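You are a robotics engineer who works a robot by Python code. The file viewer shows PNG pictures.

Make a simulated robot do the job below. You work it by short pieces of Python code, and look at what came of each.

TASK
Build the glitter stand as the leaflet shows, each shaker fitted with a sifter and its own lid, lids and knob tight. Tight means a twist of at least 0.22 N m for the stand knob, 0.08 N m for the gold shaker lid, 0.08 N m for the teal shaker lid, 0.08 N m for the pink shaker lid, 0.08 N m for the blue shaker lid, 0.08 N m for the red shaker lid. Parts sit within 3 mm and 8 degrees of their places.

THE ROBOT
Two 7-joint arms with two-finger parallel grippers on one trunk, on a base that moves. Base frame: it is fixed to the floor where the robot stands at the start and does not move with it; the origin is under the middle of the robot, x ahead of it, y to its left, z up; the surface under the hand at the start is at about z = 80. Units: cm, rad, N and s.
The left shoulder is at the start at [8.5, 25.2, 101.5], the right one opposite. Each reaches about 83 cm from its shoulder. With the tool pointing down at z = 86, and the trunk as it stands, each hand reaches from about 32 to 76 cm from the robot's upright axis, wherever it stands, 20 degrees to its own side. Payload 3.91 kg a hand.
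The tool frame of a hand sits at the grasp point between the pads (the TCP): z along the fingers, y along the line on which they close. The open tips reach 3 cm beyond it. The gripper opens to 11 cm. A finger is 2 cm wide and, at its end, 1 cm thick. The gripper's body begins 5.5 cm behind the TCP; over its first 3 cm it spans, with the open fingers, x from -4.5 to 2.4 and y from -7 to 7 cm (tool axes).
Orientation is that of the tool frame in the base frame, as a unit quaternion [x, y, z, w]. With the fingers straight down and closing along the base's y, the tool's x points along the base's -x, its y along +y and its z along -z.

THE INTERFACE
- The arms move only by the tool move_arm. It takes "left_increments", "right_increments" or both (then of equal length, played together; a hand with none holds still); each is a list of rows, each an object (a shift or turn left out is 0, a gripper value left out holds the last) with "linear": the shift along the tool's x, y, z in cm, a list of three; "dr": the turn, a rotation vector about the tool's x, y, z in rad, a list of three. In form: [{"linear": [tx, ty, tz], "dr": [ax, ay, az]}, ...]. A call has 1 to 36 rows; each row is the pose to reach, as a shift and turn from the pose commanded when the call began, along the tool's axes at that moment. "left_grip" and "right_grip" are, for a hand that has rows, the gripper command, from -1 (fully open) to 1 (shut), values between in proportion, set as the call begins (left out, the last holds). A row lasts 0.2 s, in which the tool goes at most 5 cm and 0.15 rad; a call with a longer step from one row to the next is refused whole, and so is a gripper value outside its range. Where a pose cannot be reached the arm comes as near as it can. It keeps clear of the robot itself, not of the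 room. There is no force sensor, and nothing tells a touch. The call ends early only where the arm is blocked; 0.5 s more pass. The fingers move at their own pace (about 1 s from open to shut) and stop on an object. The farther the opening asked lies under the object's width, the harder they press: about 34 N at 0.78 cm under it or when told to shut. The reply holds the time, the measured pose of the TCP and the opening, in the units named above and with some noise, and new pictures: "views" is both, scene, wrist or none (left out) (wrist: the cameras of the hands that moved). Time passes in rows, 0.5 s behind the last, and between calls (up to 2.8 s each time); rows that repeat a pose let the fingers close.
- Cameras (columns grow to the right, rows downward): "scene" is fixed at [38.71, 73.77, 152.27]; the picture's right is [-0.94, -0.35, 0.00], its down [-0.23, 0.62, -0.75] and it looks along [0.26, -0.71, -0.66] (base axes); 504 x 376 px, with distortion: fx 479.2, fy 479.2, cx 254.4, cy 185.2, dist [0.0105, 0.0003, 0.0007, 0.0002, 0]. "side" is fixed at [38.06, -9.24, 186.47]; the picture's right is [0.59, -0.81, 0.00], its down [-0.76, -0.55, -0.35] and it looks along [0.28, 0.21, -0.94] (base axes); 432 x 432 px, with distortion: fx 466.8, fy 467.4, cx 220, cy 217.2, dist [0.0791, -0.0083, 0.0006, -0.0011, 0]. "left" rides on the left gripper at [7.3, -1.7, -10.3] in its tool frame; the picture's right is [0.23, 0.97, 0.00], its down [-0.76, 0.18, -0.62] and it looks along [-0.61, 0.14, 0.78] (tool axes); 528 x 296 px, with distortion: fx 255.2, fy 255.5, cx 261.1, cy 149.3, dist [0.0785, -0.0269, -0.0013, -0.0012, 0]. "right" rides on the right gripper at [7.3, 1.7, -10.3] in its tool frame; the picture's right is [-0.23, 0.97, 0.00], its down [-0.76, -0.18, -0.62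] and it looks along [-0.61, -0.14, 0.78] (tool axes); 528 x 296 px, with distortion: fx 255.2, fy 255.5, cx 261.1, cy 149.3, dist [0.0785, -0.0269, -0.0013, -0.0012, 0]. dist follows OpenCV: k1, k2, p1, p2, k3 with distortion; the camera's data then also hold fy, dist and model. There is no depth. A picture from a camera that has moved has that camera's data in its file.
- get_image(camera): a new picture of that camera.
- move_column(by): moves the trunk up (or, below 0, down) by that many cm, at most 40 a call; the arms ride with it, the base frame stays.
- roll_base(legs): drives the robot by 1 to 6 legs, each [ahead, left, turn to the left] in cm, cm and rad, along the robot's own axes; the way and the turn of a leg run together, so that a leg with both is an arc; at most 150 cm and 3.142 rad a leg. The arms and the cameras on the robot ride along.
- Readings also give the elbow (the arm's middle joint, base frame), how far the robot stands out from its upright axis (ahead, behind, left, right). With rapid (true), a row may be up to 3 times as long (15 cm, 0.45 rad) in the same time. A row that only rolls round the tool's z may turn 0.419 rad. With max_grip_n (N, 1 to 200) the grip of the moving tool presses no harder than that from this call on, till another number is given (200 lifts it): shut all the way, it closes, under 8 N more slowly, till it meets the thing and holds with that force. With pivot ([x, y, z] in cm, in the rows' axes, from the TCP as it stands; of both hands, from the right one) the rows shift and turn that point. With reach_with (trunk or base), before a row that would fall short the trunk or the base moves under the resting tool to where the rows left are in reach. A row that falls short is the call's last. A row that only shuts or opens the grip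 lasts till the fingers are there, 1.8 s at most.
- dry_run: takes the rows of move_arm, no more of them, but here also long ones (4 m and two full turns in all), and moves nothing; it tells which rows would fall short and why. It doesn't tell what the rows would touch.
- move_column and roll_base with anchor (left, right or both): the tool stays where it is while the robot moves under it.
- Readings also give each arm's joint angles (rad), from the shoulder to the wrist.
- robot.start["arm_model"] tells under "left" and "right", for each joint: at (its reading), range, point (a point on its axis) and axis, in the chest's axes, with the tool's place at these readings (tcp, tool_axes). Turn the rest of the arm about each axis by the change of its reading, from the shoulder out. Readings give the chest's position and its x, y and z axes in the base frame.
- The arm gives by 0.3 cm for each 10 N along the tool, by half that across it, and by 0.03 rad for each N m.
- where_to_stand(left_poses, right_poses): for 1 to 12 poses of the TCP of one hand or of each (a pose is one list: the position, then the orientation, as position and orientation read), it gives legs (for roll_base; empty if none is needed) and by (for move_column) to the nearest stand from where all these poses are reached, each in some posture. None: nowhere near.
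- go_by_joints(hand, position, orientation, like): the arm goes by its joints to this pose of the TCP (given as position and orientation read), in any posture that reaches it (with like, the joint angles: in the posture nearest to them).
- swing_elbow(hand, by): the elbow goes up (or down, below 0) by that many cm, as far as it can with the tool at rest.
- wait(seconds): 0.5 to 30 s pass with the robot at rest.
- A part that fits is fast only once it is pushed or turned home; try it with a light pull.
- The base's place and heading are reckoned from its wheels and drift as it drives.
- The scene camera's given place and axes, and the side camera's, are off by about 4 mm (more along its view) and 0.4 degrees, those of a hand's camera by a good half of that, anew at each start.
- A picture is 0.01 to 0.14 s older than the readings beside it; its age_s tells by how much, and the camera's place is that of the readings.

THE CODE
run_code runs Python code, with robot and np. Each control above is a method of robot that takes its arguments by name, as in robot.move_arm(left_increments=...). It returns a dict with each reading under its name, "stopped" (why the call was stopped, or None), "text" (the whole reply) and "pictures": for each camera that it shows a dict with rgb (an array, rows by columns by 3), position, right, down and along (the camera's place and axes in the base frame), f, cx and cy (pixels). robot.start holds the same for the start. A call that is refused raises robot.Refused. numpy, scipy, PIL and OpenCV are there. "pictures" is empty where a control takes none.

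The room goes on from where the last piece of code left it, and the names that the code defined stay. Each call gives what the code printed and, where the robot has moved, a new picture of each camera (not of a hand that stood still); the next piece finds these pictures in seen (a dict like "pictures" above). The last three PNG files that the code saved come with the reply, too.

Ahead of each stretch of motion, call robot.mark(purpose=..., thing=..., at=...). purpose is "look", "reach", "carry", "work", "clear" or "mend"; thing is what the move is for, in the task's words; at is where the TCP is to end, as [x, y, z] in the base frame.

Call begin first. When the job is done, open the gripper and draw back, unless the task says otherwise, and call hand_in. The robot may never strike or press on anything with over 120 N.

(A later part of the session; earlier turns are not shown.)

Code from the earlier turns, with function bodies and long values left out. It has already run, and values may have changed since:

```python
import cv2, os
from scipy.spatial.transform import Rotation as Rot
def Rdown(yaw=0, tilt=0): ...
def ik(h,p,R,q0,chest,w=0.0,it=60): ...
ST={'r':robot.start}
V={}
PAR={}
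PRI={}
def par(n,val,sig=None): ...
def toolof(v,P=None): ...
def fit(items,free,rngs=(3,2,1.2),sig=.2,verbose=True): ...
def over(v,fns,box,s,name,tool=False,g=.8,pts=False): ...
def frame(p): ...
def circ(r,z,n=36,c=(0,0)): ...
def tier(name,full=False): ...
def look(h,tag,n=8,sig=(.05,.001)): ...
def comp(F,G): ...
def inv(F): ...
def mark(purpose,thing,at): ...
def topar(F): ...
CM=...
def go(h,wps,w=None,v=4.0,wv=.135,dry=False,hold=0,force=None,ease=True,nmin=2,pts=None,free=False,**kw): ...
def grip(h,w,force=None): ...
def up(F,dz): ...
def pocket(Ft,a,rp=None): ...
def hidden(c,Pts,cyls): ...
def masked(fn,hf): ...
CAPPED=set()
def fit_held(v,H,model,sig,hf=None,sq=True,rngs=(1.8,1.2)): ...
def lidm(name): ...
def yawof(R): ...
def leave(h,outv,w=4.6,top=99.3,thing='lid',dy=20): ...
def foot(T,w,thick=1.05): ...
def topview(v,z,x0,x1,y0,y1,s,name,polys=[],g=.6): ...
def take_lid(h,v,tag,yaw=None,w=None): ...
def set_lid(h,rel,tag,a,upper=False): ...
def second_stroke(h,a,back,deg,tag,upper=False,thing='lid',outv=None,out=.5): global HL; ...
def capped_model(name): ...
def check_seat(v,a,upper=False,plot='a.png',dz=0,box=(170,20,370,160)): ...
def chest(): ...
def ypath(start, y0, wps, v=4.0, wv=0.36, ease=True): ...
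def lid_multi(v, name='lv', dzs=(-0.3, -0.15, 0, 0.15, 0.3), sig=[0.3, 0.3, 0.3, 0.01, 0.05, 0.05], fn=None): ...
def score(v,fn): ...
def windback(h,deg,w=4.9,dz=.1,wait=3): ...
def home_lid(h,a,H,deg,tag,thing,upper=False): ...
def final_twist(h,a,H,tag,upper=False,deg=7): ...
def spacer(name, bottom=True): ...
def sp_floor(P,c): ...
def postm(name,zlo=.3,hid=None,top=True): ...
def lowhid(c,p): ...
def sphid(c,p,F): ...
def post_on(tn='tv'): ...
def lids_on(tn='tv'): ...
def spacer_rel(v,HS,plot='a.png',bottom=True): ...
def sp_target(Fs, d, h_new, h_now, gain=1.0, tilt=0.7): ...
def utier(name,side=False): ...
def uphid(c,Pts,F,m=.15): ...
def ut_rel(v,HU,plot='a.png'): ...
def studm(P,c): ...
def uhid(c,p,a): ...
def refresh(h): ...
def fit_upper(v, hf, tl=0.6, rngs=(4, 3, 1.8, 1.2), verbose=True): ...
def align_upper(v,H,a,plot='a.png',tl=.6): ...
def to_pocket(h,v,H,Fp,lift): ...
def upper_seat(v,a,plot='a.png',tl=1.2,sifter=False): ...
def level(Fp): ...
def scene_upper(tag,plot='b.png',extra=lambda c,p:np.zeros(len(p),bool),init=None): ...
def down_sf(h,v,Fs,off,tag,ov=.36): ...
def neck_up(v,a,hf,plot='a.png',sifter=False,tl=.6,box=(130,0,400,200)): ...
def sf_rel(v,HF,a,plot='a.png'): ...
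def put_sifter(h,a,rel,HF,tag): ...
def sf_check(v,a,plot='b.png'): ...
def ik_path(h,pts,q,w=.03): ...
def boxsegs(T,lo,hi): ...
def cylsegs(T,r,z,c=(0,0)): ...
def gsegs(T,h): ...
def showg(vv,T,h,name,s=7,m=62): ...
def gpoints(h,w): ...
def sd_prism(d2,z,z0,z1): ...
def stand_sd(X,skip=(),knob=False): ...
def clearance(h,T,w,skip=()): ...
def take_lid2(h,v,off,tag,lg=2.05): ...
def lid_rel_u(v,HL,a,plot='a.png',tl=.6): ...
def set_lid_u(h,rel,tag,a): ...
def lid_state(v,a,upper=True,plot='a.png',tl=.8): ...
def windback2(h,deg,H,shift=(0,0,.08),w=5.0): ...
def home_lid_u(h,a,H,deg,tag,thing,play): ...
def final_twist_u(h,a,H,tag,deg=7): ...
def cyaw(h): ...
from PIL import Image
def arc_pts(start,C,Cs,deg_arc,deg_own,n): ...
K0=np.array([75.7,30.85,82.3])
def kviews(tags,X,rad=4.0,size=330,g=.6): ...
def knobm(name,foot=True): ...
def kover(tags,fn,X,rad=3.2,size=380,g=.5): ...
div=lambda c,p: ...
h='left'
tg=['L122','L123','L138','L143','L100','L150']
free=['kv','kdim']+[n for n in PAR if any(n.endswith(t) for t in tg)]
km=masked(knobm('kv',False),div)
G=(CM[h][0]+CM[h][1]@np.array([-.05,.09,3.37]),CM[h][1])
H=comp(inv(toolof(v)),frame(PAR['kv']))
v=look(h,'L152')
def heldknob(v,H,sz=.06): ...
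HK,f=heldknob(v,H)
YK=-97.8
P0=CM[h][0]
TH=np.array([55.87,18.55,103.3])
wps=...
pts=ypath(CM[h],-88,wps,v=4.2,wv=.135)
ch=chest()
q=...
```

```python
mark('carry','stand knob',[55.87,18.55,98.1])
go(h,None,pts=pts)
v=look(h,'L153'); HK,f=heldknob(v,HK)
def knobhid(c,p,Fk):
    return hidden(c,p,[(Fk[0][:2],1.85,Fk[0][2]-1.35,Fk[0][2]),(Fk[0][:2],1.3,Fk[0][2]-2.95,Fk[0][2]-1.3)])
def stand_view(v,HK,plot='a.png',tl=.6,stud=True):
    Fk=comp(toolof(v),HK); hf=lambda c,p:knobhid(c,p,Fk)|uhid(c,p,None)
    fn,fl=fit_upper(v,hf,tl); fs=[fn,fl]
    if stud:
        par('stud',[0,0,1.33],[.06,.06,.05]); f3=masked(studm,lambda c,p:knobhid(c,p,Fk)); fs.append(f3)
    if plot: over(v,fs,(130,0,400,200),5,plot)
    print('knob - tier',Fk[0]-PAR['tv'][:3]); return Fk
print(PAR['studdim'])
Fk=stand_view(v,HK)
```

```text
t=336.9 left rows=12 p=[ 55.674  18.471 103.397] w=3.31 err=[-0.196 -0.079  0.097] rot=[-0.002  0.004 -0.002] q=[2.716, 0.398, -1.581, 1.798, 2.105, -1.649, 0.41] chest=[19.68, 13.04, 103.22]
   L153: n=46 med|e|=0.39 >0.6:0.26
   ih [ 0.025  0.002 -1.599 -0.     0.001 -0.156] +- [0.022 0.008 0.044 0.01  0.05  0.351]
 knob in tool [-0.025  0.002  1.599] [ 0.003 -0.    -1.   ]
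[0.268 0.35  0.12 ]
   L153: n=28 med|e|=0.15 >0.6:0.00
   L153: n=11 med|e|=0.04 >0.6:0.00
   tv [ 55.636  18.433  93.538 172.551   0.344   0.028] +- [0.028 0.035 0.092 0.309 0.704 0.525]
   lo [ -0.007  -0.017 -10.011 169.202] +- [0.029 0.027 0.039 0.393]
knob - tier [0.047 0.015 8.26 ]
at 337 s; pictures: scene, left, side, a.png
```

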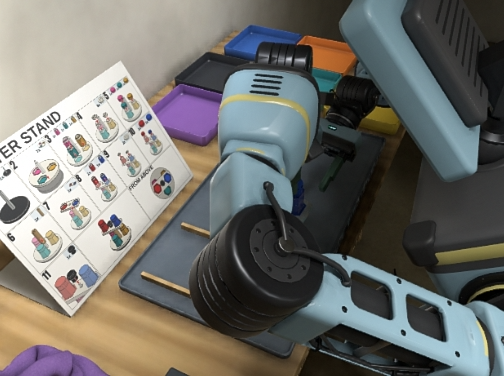

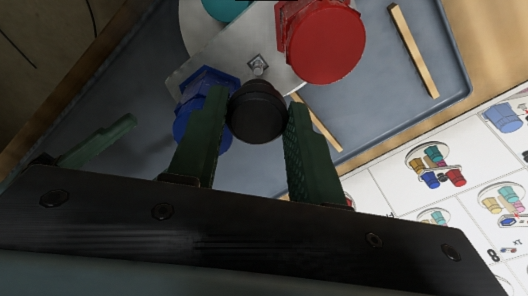

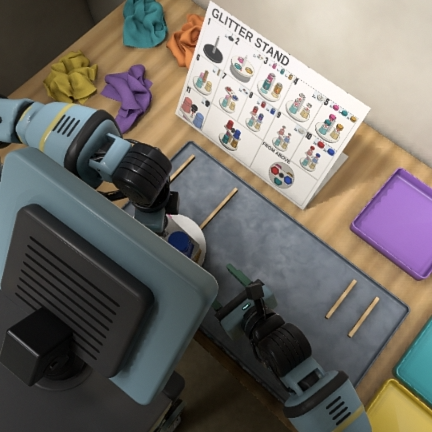

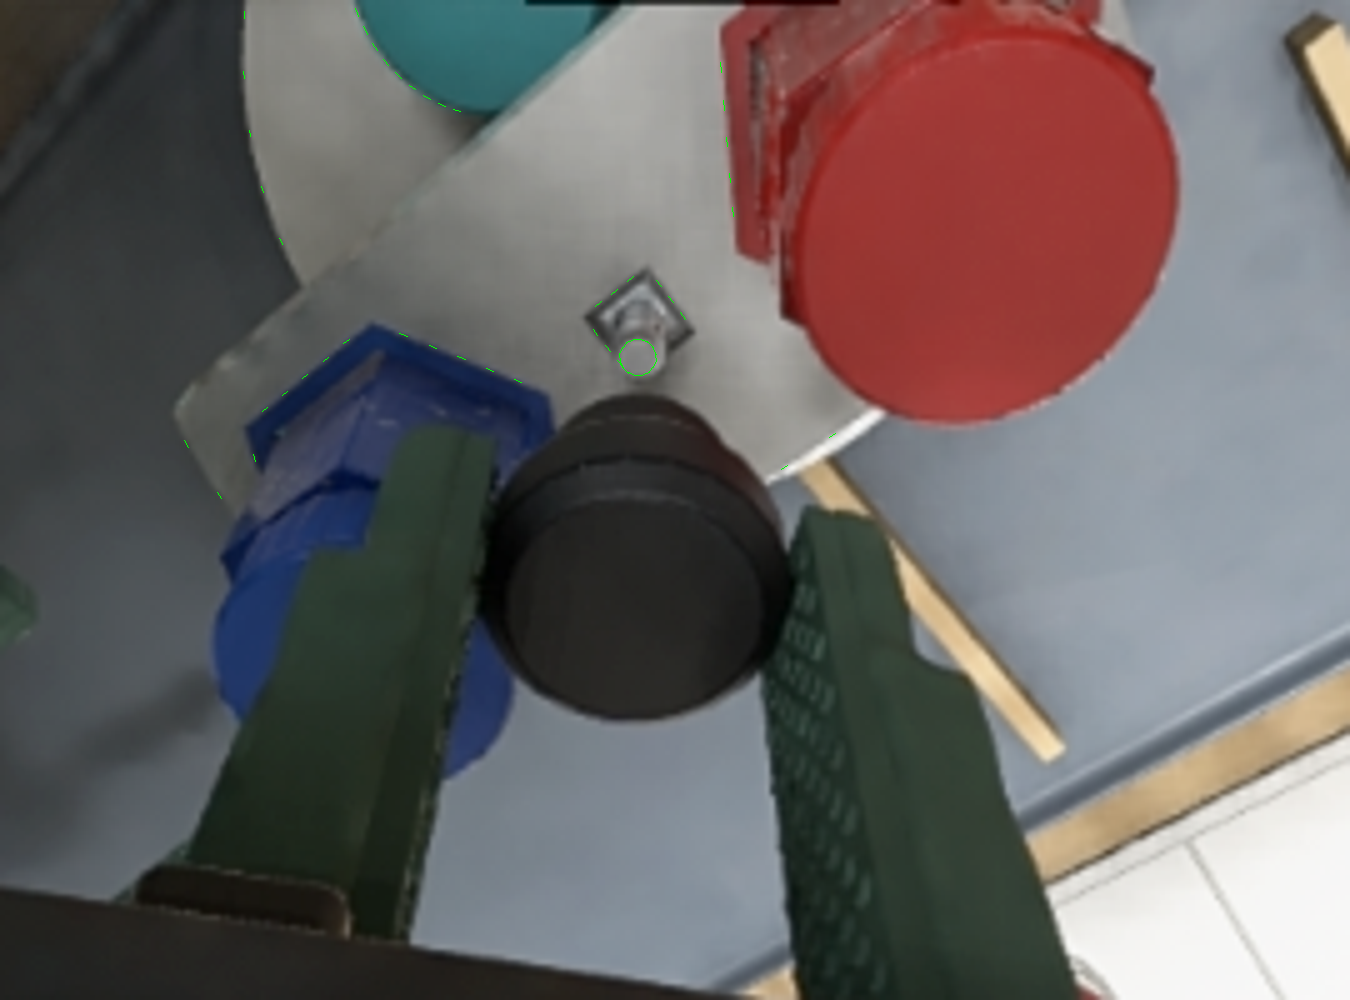

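```python
refresh('right'); vr=look('right','R154')
print(CAPPED)
RH=CM['right'][1]; PH=np.array([57.01,12.32,87.24])
for d in (12,8,5,3,1.5,0):
    print(d,clearance('right',(PH-d*RH[:,2],RH),6.0))
go('right',[(PH,RH)],dry=True,v=3.)
Image.fromarray(vr['rgb']).resize((1056,592),Image.LANCZOS).save('a.png')
```

```text
right [54.261  2.112 92.731] [54.358  2.064 92.873]
{'pink', 'gold', 'teal'}
12 {'body': 11.29, 'box': 14.43, 'cam': 13.55, 'wrist': 15.13, 'fing': 5.46}
8 {'body': 8.21, 'box': 11.46, 'cam': 10.19, 'wrist': 11.79, 'fing': 2.6}
5 {'body': 5.88, 'box': 9.44, 'cam': 7.68, 'wrist': 9.35, 'fing': 2.23}
3 {'body': 4.34, 'box': 8.28, 'cam': 5.83, 'wrist': 7.84, 'fing': 1.0}
1.5 {'body': 3.02, 'box': 7.27, 'cam': 4.38, 'wrist': 6.63, 'fing': 0.81}
0 {'body': 1.71, 'box': 5.95, 'cam': 2.96, 'wrist': 5.5, 'fing': 0.81}
6 rows: every row is in reach
at 337 s; pictures: scene, side, a.png
```

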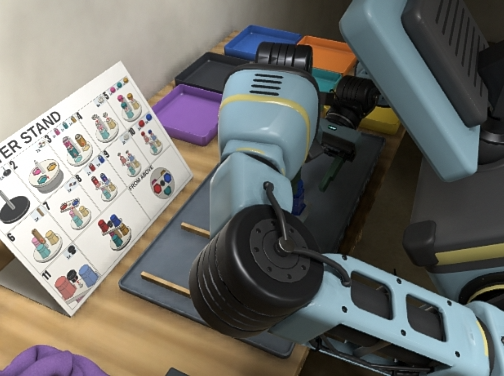

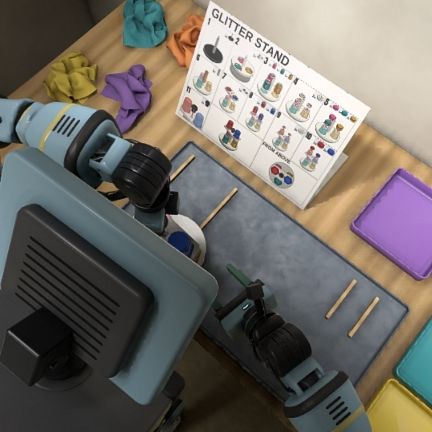

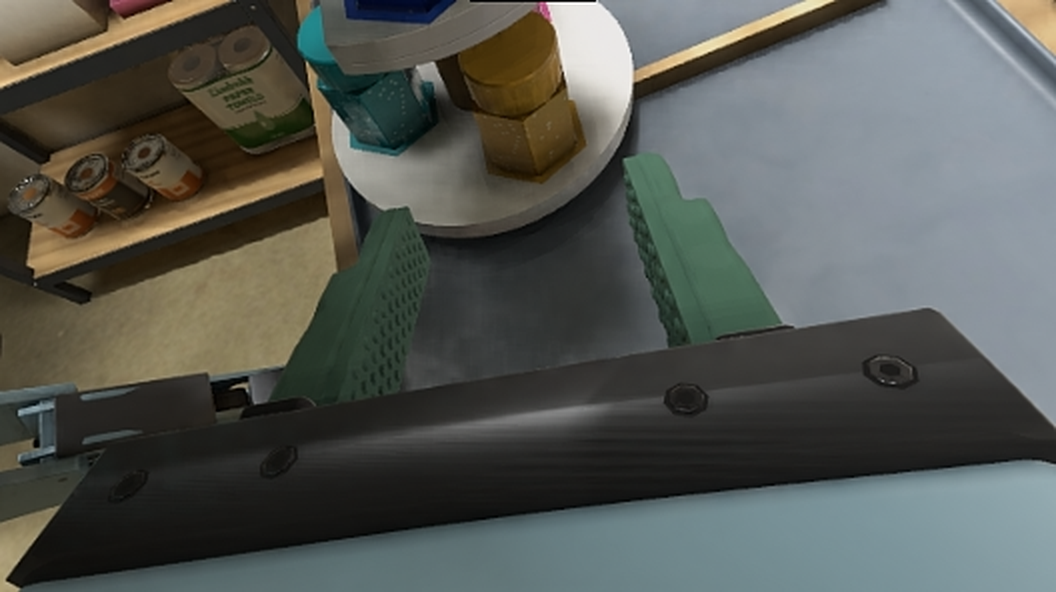

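```python
def gold_view(vr,plot='a.png',box=(130,0,400,200)):
    par('tv',PAR['tier'],[.4,.4,.2,3,.1,.1]); par('lz',[.63],[.03]); par('so',[0,0,0,-2.5,0,0],[.05,.05,.04,2,.5,.5])
    Fu=frame(PAR['utier']); hu=lambda c,p:uphid(c,p,Fu,.35)
    ft=masked(tier('tv'),lambda c,p:lowhid(c,p)|hu(c,p)|hidden(c,p,[(PAR['tier'][:2],1.6,83.4,92.3)]))
    Fsh=lambda P: comp(up(pocket(frame(P['tv']),120),.05),frame(P['so']))
    fs=masked(lambda P,c:capped_model('_c')({**P,'_c':topar(Fsh(P))},c),hu)
    fit([(vr,ft),(vr,fs)],['tv','so','lz'],(4,3,1.8,1.2))
    F=Fsh(PAR); Tt=toolof(vr)
    # where the shaker's axis passes the tool's z
    s=np.dot(F[0][:2]-Tt[0][:2],Tt[1][:2,2])/np.dot(Tt[1][:2,2],Tt[1][:2,2]); X=np.array([*F[0][:2],Tt[0][2]+s*Tt[1][2,2]])
    Hh=Tt[1].T@(X-Tt[0]); dy=(PAR['tv'][3]+PAR['so'][3]-np.degrees(np.arctan2(Tt[1][1,1],Tt[1][0,1]))+30)%60-30
    print('axis in tool',Hh,'height over tier',round(X[2]-PAR['tv'][2],2),'flats off',round(dy,1))
    if plot: over(vr,[ft,fs],box,5,plot,g=.65)
    return Hh,X,dy
Hg,Xg,dy=gold_view(vr)
```

```text
R154: n=46 med|e|=0.07 >0.6:0.00
   R154: n=66 med|e|=0.12 >0.6:0.05
   tv [ 55.791  18.548  83.319 168.959  -0.013  -0.016] +- [0.01  0.028 0.029 0.161 0.096 0.089]
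   so [ 0.001 -0.    -0.001 -1.895  0.246 -0.109] +- [0.027 0.038 0.034 0.606 0.344 0.268]
   lz [0.628] +- [0.023]
axis in tool [ 0.    -0.078 13.925] height over tier 2.88 flats off 1.9
at 337 s; pictures: a.png
```

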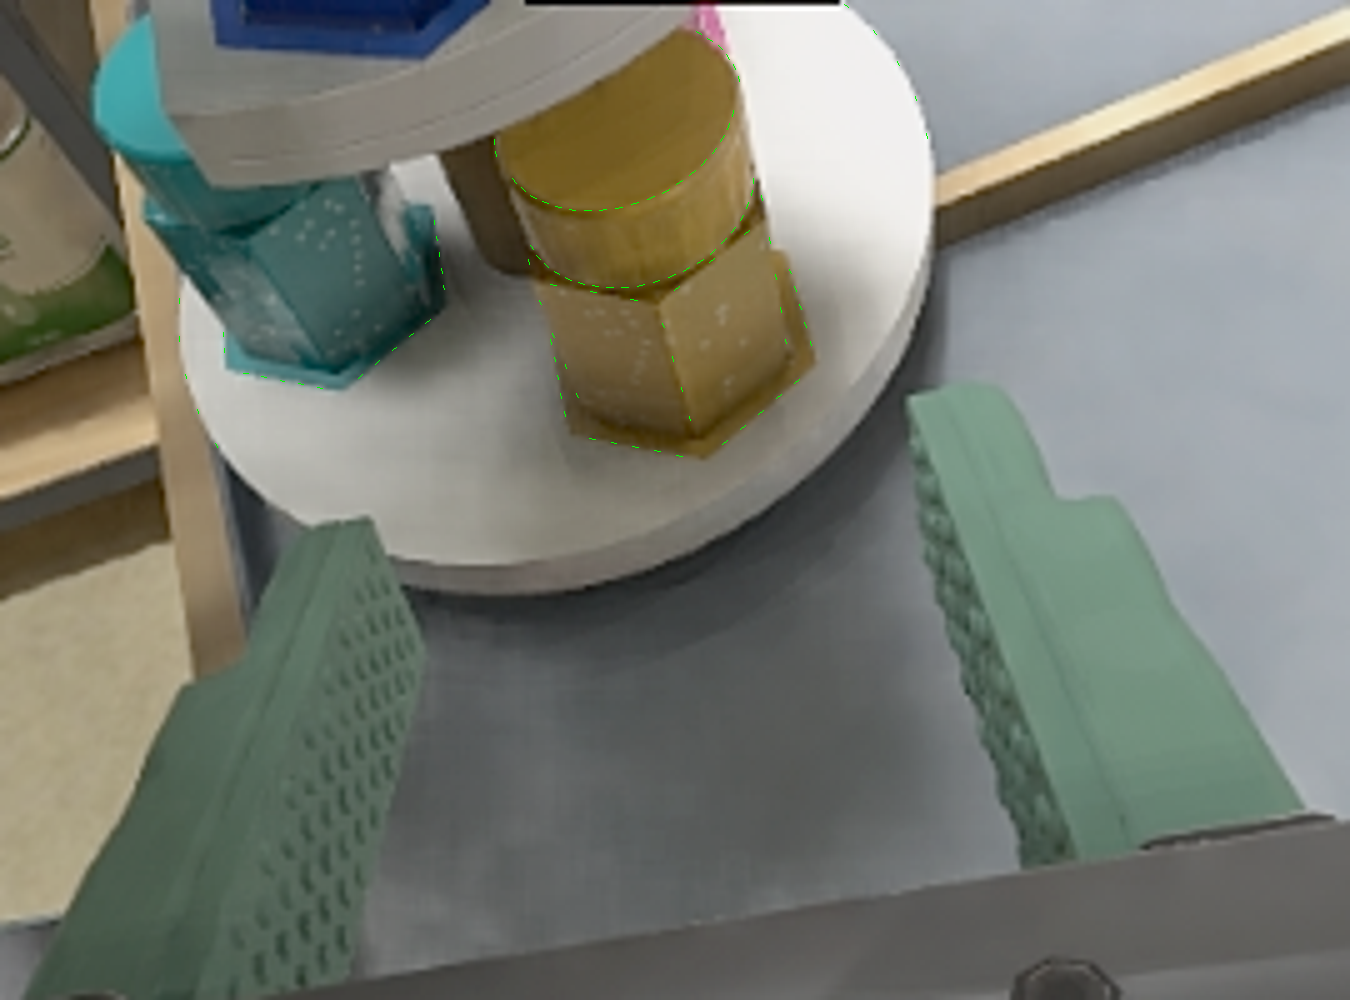

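```python
st=CM['right']; Xc=st[0]+st[1]@Hg
R2=Rot.from_euler('z',1.9,degrees=True).as_matrix()@st[1]; PHc=Xc-R2[:,2]*2.0
print(PHc,clearance('right',(PHc,R2),6.))
mark('reach','gold shaker',PHc)
go('right',[(PHc-R2[:,2]*3.5,R2,3.),(PHc,R2,1.5)])
vr=look('right','R155'); Hg,Xg,dy=gold_view(vr)
```

```text
[56.975 12.263 87.274] {'body': 1.85, 'box': 6.05, 'cam': 3.06, 'wrist': 5.71, 'fing': 0.78}
t=338.5 right rows=7 p=[56.922 12.277 87.218] w=6.01 err=[-0.054  0.014 -0.057] rot=[-0.002  0.002 -0.002] q=[1.915, 0.801, -1.48, 2.239, -1.909, 0.531, 0.154] chest=[19.78, 12.94, 102.99]
   R155: n=30 med|e|=0.08 >0.6:0.03
   R155: n=48 med|e|=0.18 >0.6:0.04
   tv [ 55.839  18.496  83.423 169.202  -0.018  -0.001] +- [0.009 0.014 0.022 0.12  0.09  0.091]
   so [ 0.015  0.006  0.002 -1.878  0.169 -0.17 ] +- [0.022 0.029 0.033 0.451 0.309 0.227]
   lz [0.633] +- [0.025]
axis in tool [0.    0.096 1.987] height over tier 2.86 flats off 0.0
at 339 s; pictures: scene, right, side, a.png
```

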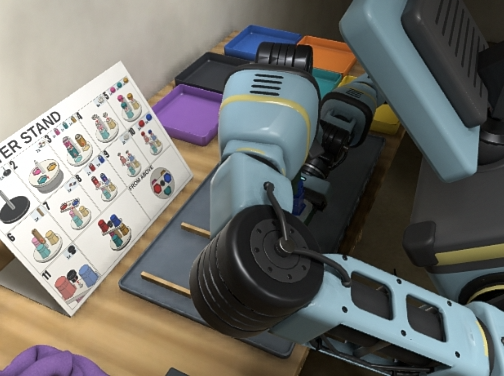

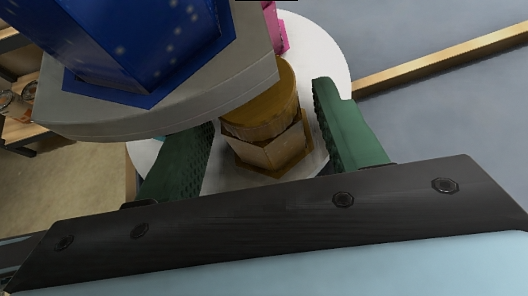

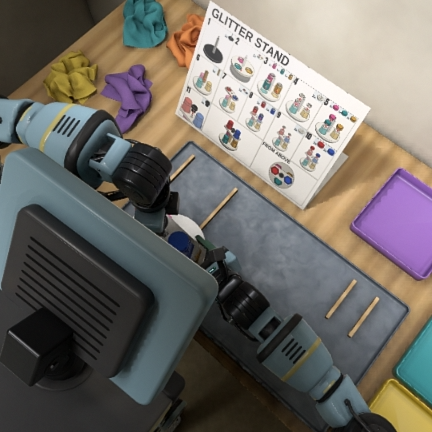

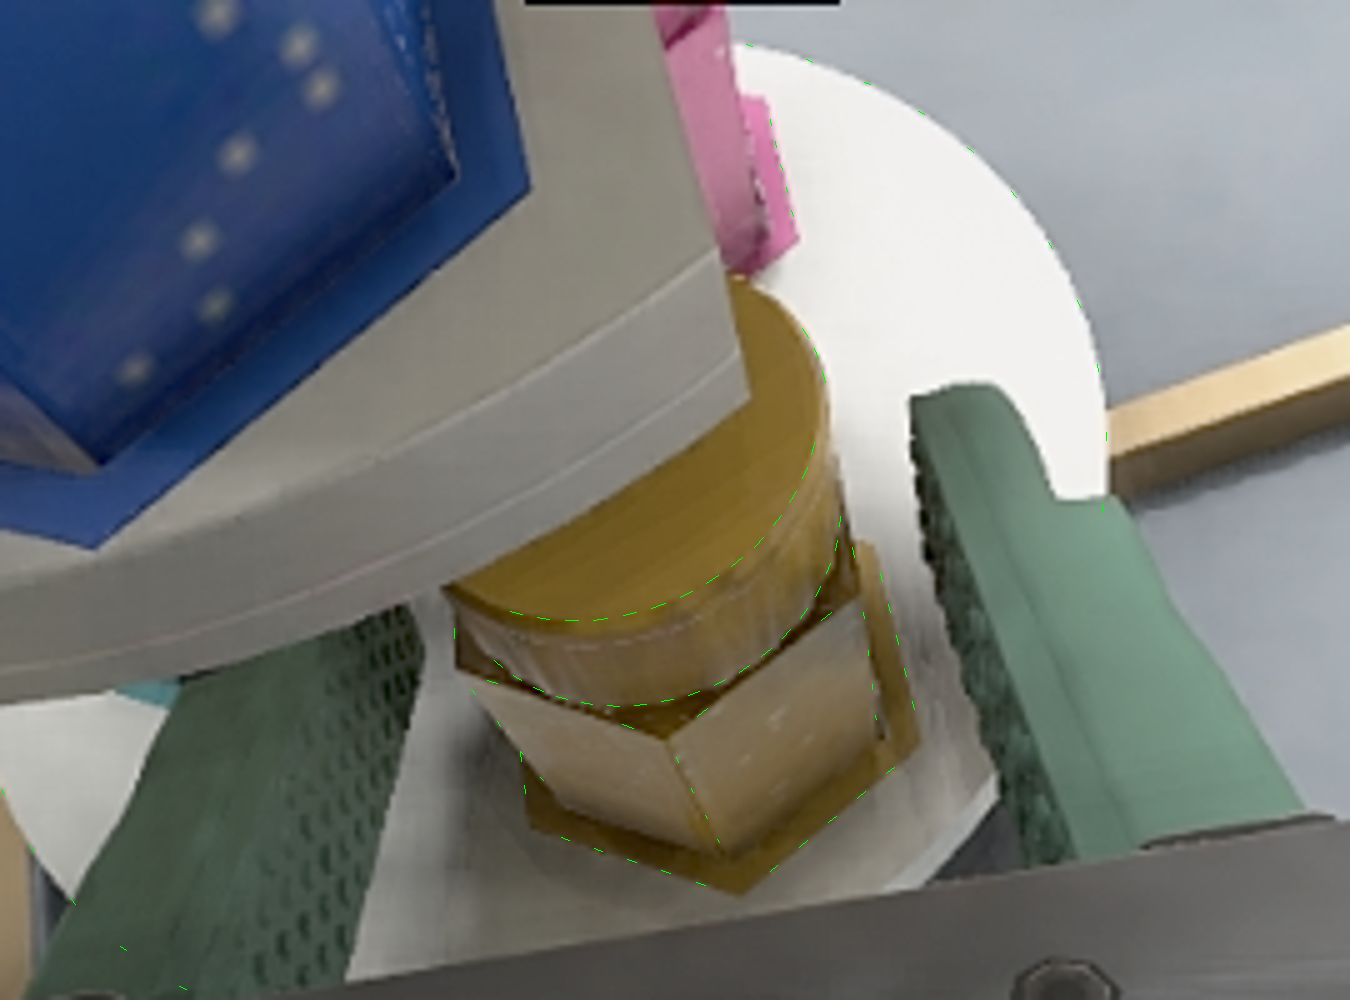

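```python
st=CM['right']; st=(st[0]+st[1]@[0,.075,0],st[1])
mark('work','gold shaker',st[0])
go('right',None,pts=[st],w=0,force=20)
Cs=st[0]+st[1]@np.array([0,0,Hg[2]]); C=Cs+np.r_[PAR['tv'][:2]-Xg[:2],0]
pts=arc_pts(st,C,Cs,2.7,1.7,2); pts.append(up(pts[-1],-.17)); print(pts[-1][0]-st[0])
go('right',None,pts=pts)
PAR['tier'][3]+=2.2; PAR['utier'][3]+=1.5
vr=look('right','R156'); Hg,Xg,dy=gold_view(vr,'b.png')
refresh('left'); v=look('left','L156'); HK,f=heldknob(v,HK); Fk=stand_view(v,HK)
```

```text
t=339.7 right rows=1 p=[56.996 12.22  87.258] w=4.17 err=[-0.053 -0.027 -0.017] rot=[-0.     0.    -0.005] q=[1.915, 0.803, -1.478, 2.239, -1.909, 0.531, 0.154] chest=[19.78, 12.95, 102.99]
[ 0.344  0.054 -0.17 ]
t=340.6 right rows=3 p=[57.153 12.31  87.176] w=4.15 err=[-0.24   0.009  0.071] rot=[ 0.002  0.004 -0.   ] q=[1.97, 0.799, -1.531, 2.187, -1.663, 0.485, -0.094] chest=[19.69, 13.03, 103.02]
   R156: n=27 med|e|=0.13 >0.6:0.04
   R156: n=26 med|e|=0.26 >0.6:0.38
   tv [ 55.832  18.564  83.373 169.214   0.004   0.007] +- [0.009 0.016 0.019 0.171 0.091 0.091]
   so [-0.043  0.034 -0.009  1.718 -0.11  -0.487] +- [0.034 0.035 0.039 0.62  0.347 0.309]
   lz [0.626] +- [0.029]
axis in tool [0.    0.053 1.936] height over tier 2.9 flats off -0.9
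left [ 55.617  18.579 103.353] [ 55.87  18.55 103.3 ]
   L156: n=45 med|e|=0.39 >0.6:0.27
   ih [ 0.043  0.003 -1.612 -0.     0.    -0.014] +- [0.021 0.008 0.044 0.01  0.05  0.354]
 knob in tool [-0.043  0.003  1.612] [ 0. -0. -1.]
   L156: n=28 med|e|=0.12 >0.6:0.00
   L156: n=12 med|e|=0.10 >0.6:0.00
   tv [ 55.648  18.581  93.51  172.769   0.362   0.008] +- [0.025 0.029 0.085 0.281 0.668 0.516]
   lo [  0.001   0.006 -10.019 169.76 ] +- [0.029 0.028 0.039 0.392]
knob - tier [-0.013 -0.037  8.231]
at 341 s; pictures: scene, right, side, b.png, a.png
```

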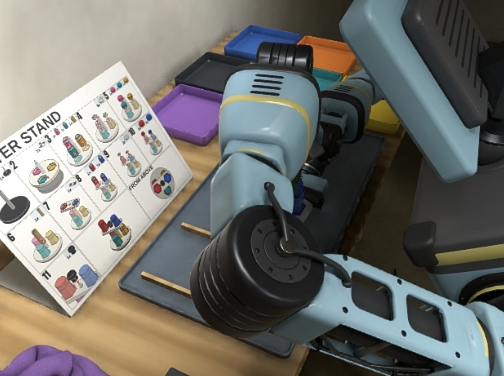

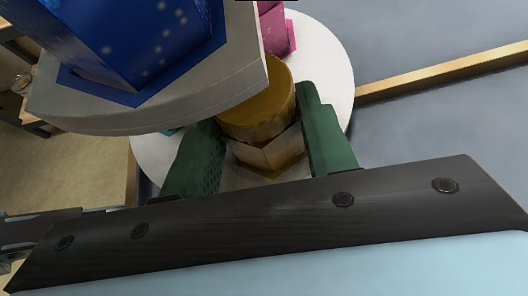

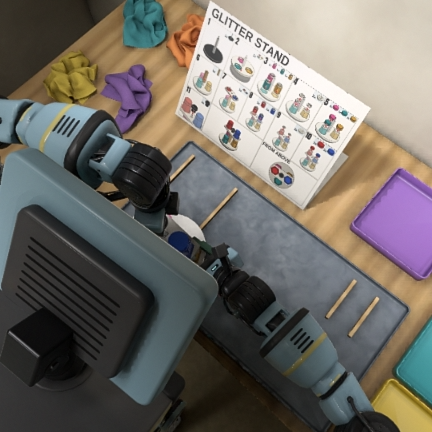

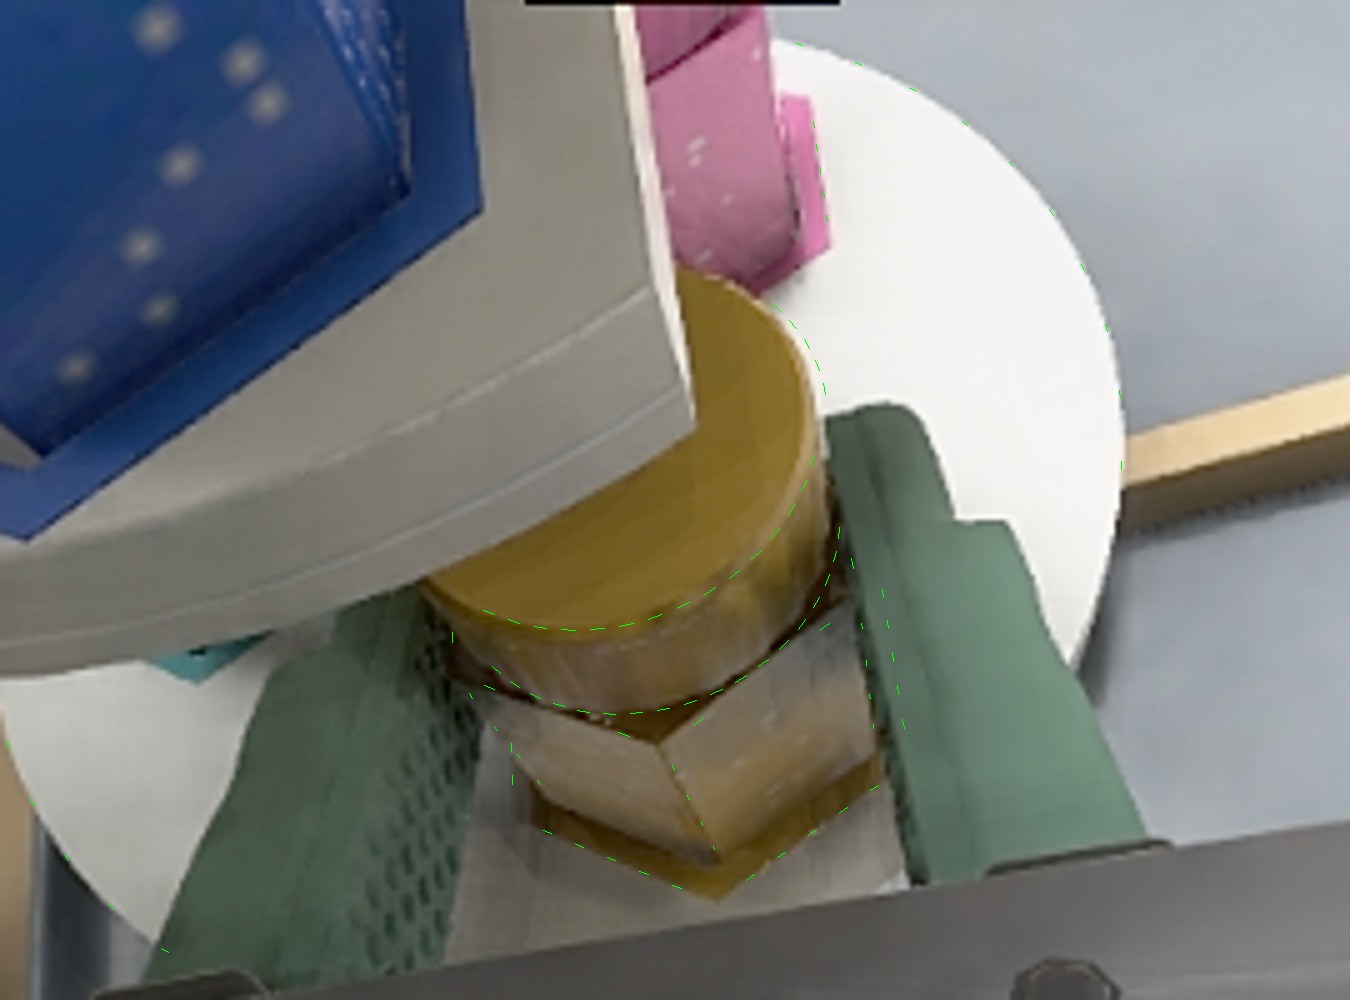

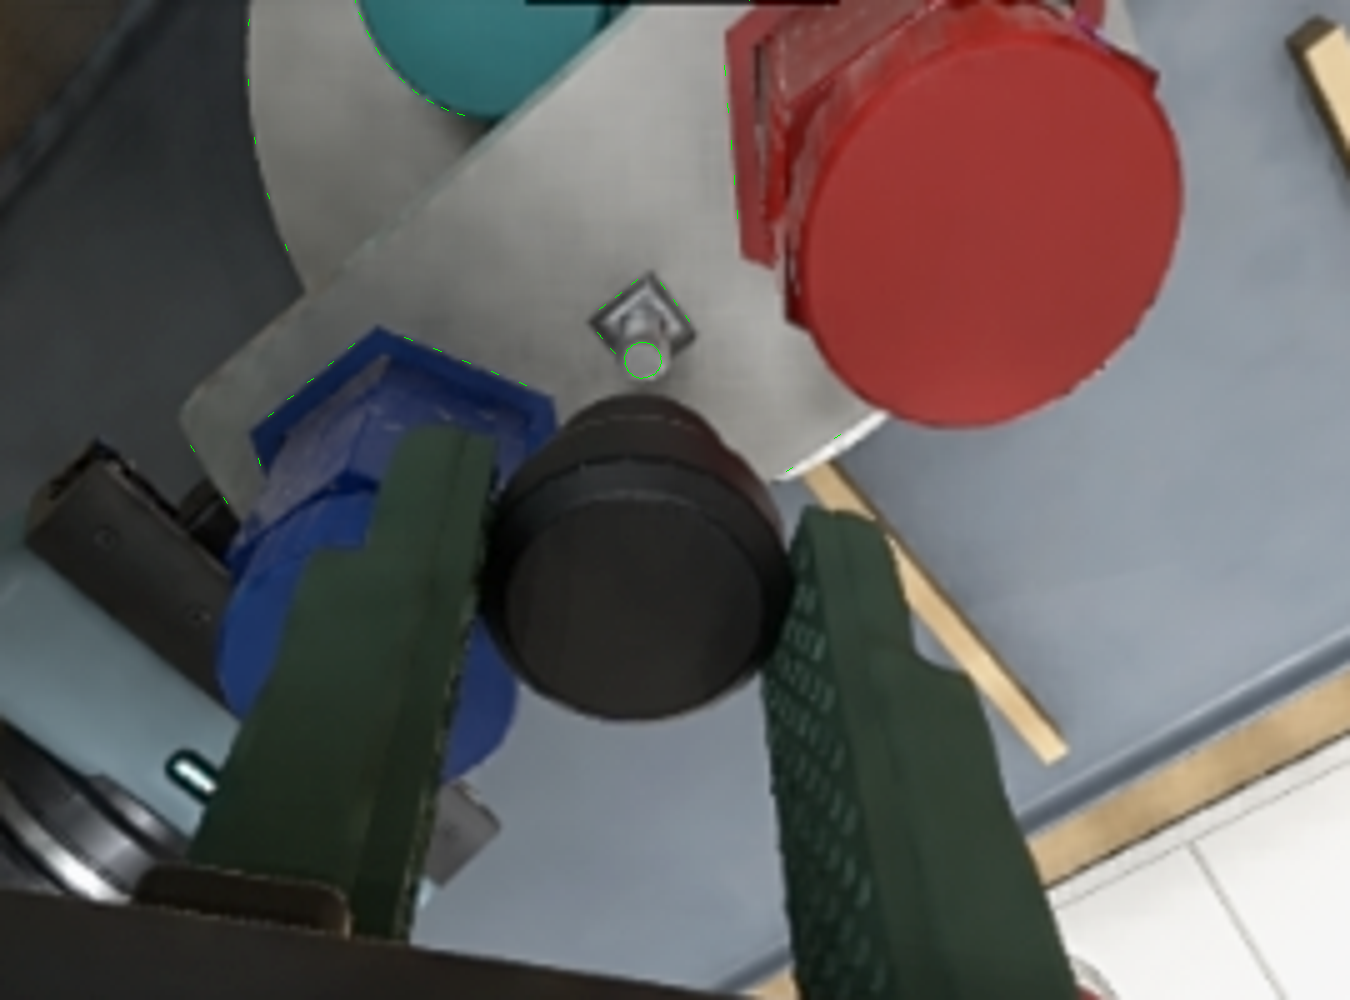

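```python
st=up(CM['right'],.15); Cs=st[0]+st[1]@np.array([0,0,Hg[2]]); C=Cs+np.r_[np.array([55.83,18.56])-Xg[:2],0]
pts=[st]+arc_pts(st,C,Cs,2.6,-1.4,2); pts+= [pts[-1],up(pts[-1],-.15)]; print(pts[-1][0]-CM['right'][0])
go('right',None,pts=pts)
PAR['tier'][3]=171.; PAR['utier'][3]=174.
vr=look('right','R157'); Hg,Xg,dy=gold_view(vr,'b.png')
refresh('left'); v=look('left','L157'); HK,f=heldknob(v,HK); Fk=stand_view(v,HK)
```

```text
[0.241 0.073 0.   ]
t=341.7 right rows=5 p=[57.325 12.347 87.199] w=4.15 err=[-0.309 -0.027  0.094] rot=[-0.001  0.01   0.001] q=[1.97, 0.794, -1.525, 2.164, -1.585, 0.494, -0.173] chest=[19.67, 13.02, 103.03]
   R157: n=27 med|e|=0.09 >0.6:0.07
   R157: n=40 med|e|=0.16 >0.6:0.00
   tv [ 55.865  18.561  83.387 170.311  -0.029   0.001] +- [0.008 0.016 0.017 0.167 0.091 0.09 ]
   so [-0.002  0.009 -0.005  2.79   0.251 -0.03 ] +- [0.03  0.03  0.032 0.596 0.292 0.272]
   lz [0.631] +- [0.024]
axis in tool [0.    0.005 1.951] height over tier 2.89 flats off 0.1
left [ 55.594  18.592 103.368] [ 55.87  18.55 103.3 ]
   L157: n=44 med|e|=0.36 >0.6:0.27
   ih [ 0.053  0.008 -1.624 -0.     0.     0.008] +- [0.021 0.008 0.043 0.01  0.05  0.354]
 knob in tool [-0.053  0.008  1.624] [-0. -0. -1.]
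   L157: n=29 med|e|=0.17 >0.6:0.00
   L157: n=13 med|e|=0.11 >0.6:0.00
   tv [ 55.671  18.596  93.506 173.46    0.36   -0.004] +- [0.027 0.032 0.089 0.286 0.649 0.527]
   lo [  0.004  -0.009 -10.013 170.446] +- [0.029 0.027 0.039 0.395]
knob - tier [-0.048 -0.046  8.238]
at 342 s; pictures: scene, side, b.png, a.png
```

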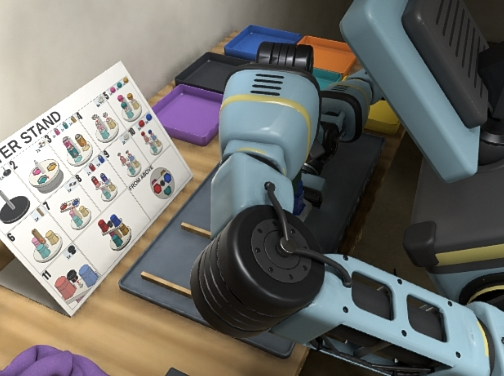

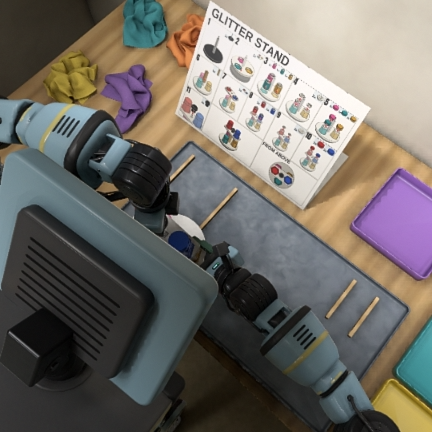

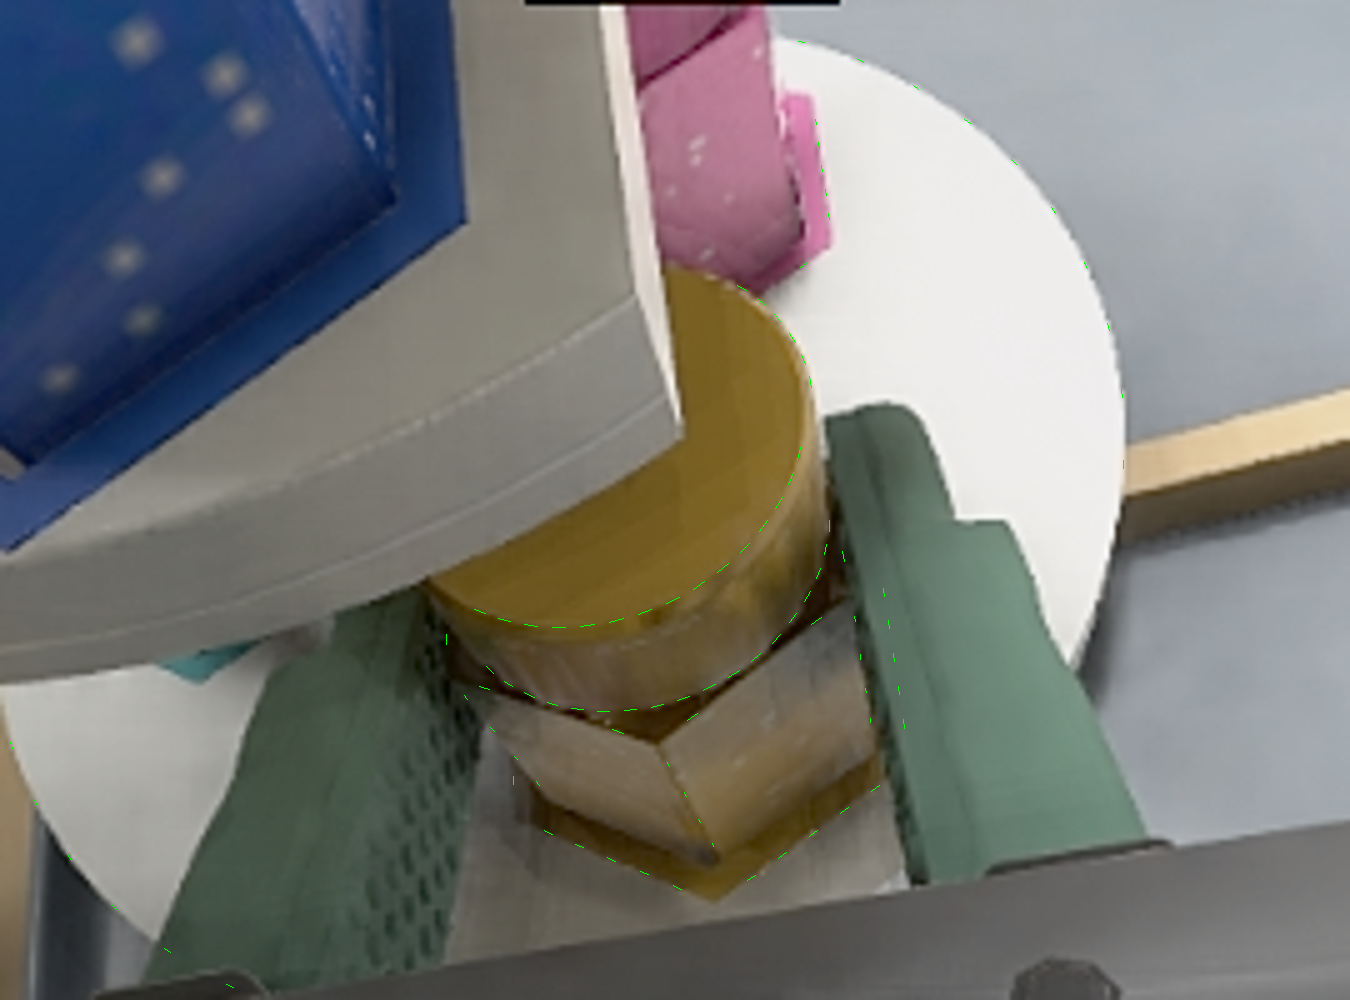

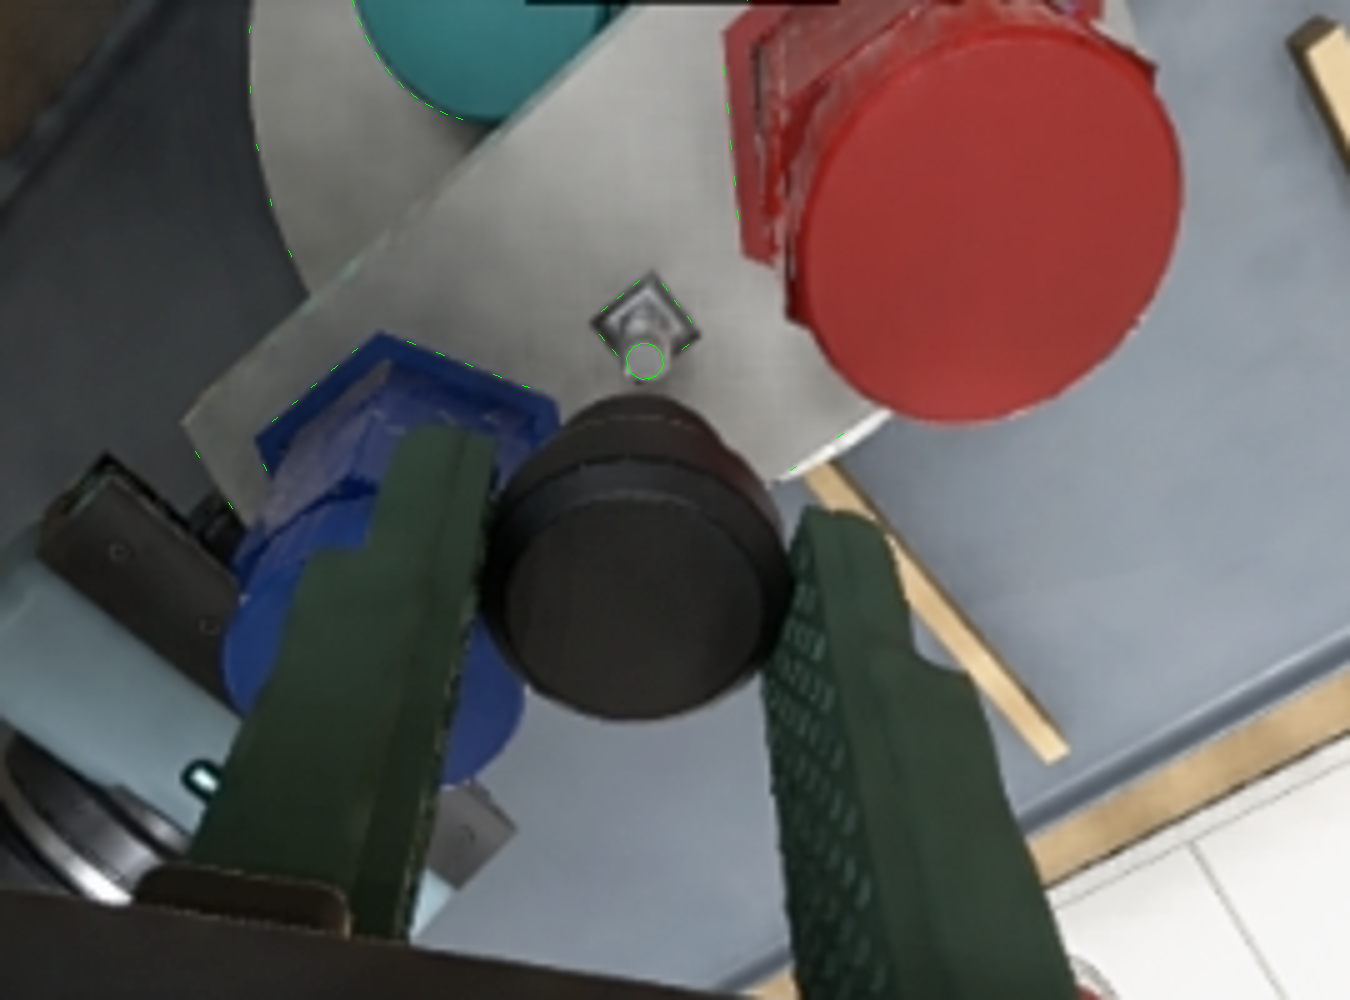

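```python
PAR['tier'][:4]=[55.87,18.56,83.37,170.35]; PAR['utier'][:4]=[55.85,18.57,93.39,173.35]
HK=(np.array([0.0,0.0,1.565]),HK[1])
def ulids(P,c):
    o=[]
    for i,a in enumerate((270,90)):
        F=comp(up(pocket(frame(P['tv']),a),.05),(np.array([*P['uld'][2*i:2*i+2],5.58+.625]),np.eye(3))); o+=lidm('_')({**P,'_':topar(F)},c)
    return o
def stand_fit(v,Fk,plot='a.png',stud=False,box=(130,0,400,200),verbose=True):
    hk=lambda c,p:knobhid(c,p,Fk); hf=lambda c,p:hk(c,p)|uhid(c,p,None)
    fn,fl=fit_upper(v,hf,.3,verbose=False)
    PRI['tv'][1][2]=.1; par('uld',np.zeros(4),[.035]*4); f2=masked(ulids,hk); it=[(v,fn),(v,fl),(v,f2)]; fr=['tv','lo','uld']
    if stud: par('stud',[0,0,1.33],[.05,.05,.04]); it.append((v,masked(studm,hk))); fr.append('stud')
    fit(it,fr,(3,1.8,1.2),verbose=verbose)
    if plot: over(v,[i[1] for i in it],box,5,plot,g=.65)
    return PAR['tv'][:3].copy()
Fk=comp(toolof(v),HK); S=stand_fit(v,Fk,stud=True); print('knob-tier',Fk[0]-S,'knob-stud',Fk[0]-S-PAR['stud'])
```

```text
L157: n=29 med|e|=0.14 >0.6:0.00
   L157: n=14 med|e|=0.09 >0.6:0.00
   L157: n=53 med|e|=0.17 >0.6:0.11
   L157: n=15 med|e|=0.20 >0.6:0.27
   tv [ 55.702  18.557  93.406 173.152  -0.015   0.172] +- [0.013 0.015 0.026 0.167 0.219 0.203]
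   lo [ -0.009  -0.02  -10.008 170.124] +- [0.024 0.026 0.038 0.336]
   uld [-0.008 -0.002 -0.006 -0.003] +- [0.025 0.023 0.022 0.03 ]
   stud [-0.035 -0.011  1.328] +- [0.02  0.02  0.038]
knob-tier [-0.114  0.034  8.396] knob-stud [-0.079  0.046  7.068]
at 342 s; pictures: a.png
```

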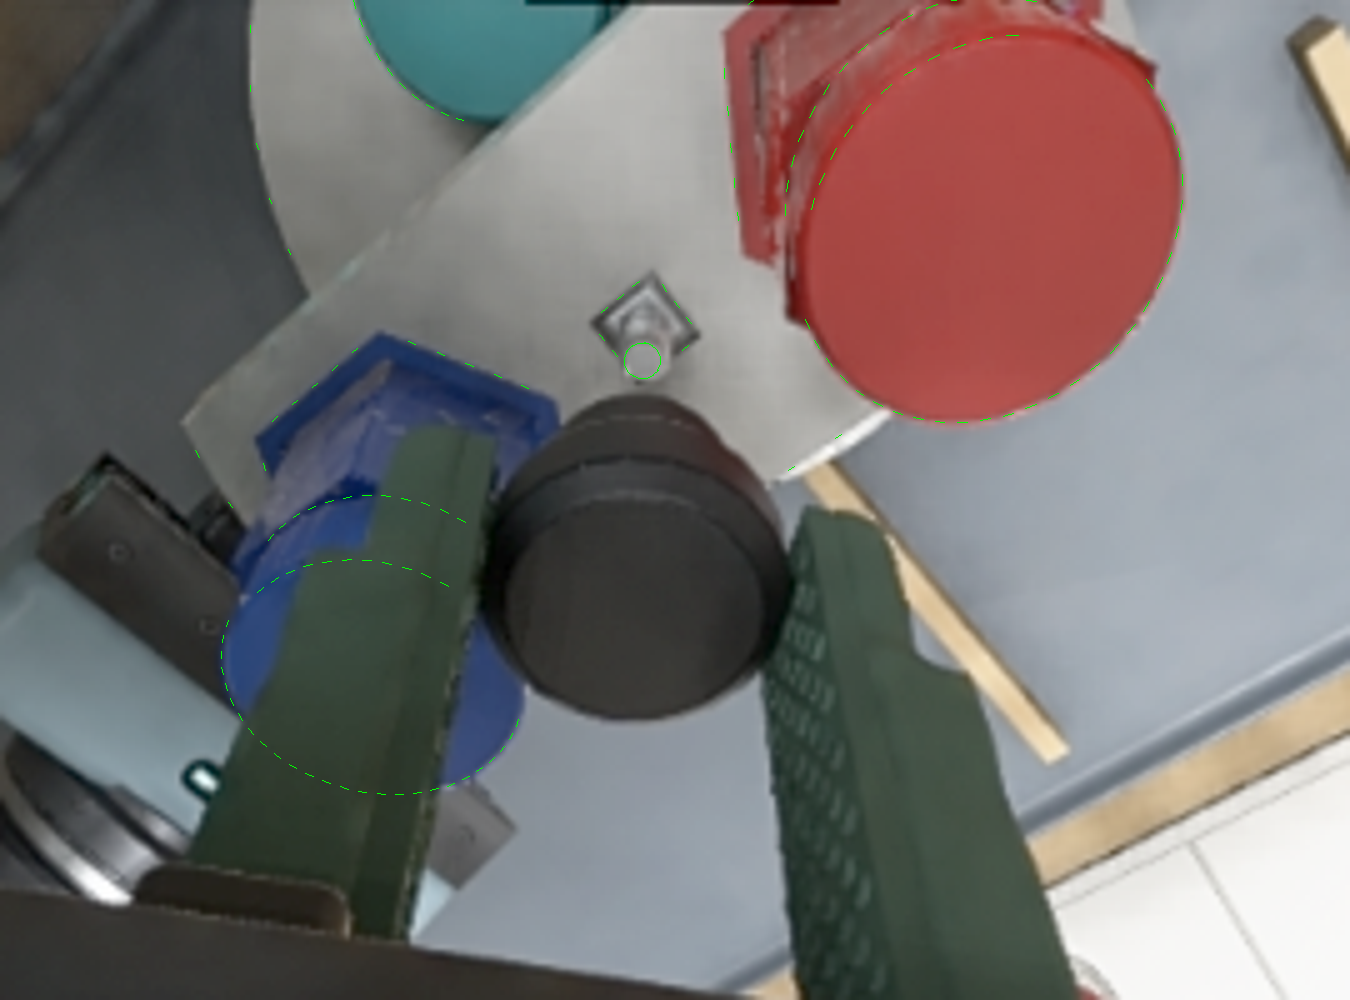

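```python
STUD=PAR['stud'].copy()*[.7,.7,1]; h='left'; YK=PAR['utier'][3]-270
rel=Fk[0]-S-STUD; P0=CM[h][0]; T1=P0-np.r_[rel[:2]*.8,rel[2]-2.9-.32]
print(T1,[clearance(h,(np.array([55.85,18.57,z]),CM[h][1]),3.35)['fing'] for z in(102,101,100,99,98)])
mark('carry','stand knob',[T1[0],T1[1],98.0])
go(h,[(T1+[0,0,1.5],CM[h][1],1.2),(T1,CM[h][1],.8)])
v=look(h,'L158'); H2,f=heldknob(v,HK,.02); Fk=comp(toolof(v),H2); S=stand_fit(v,Fk); rel=Fk[0]-S-STUD; print('knob-stud',rel)
```

```text
[55.942 18.516 99.452] [0.73, 0.71, 0.69, 0.69, 0.69]
t=343.2 left rows=6 p=[55.79  18.445 99.298] w=3.31 err=[-0.152 -0.071 -0.154] rot=[-0.001  0.005 -0.004] q=[2.656, 0.408, -1.609, 1.861, 2.04, -1.593, 0.438] chest=[19.67, 13.02, 103.02]
   L158: n=45 med|e|=0.29 >0.6:0.20
   ih [ 0.055  0.007 -1.564  0.     0.002  0.228] +- [0.011 0.007 0.019 0.01  0.05  0.343]
 knob in tool [-0.055  0.007  1.564] [-0.004 -0.    -1.   ]
   L158: n=15 med|e|=0.06 >0.6:0.07
   L158: n=16 med|e|=0.10 >0.6:0.00
   L158: n=62 med|e|=0.15 >0.6:0.03
   tv [ 55.792  18.462  93.185 173.041  -0.113   0.265] +- [0.012 0.016 0.018 0.153 0.181 0.206]
   lo [ -0.035  -0.015 -10.01  170.117] +- [0.02  0.025 0.037 0.304]
   uld [-0.007  0.006 -0.004 -0.004] +- [0.024 0.021 0.029 0.02 ]
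knob-stud [ 0.051 -0.053  3.22 ]
at 343 s; pictures: scene, left, side, a.png
```

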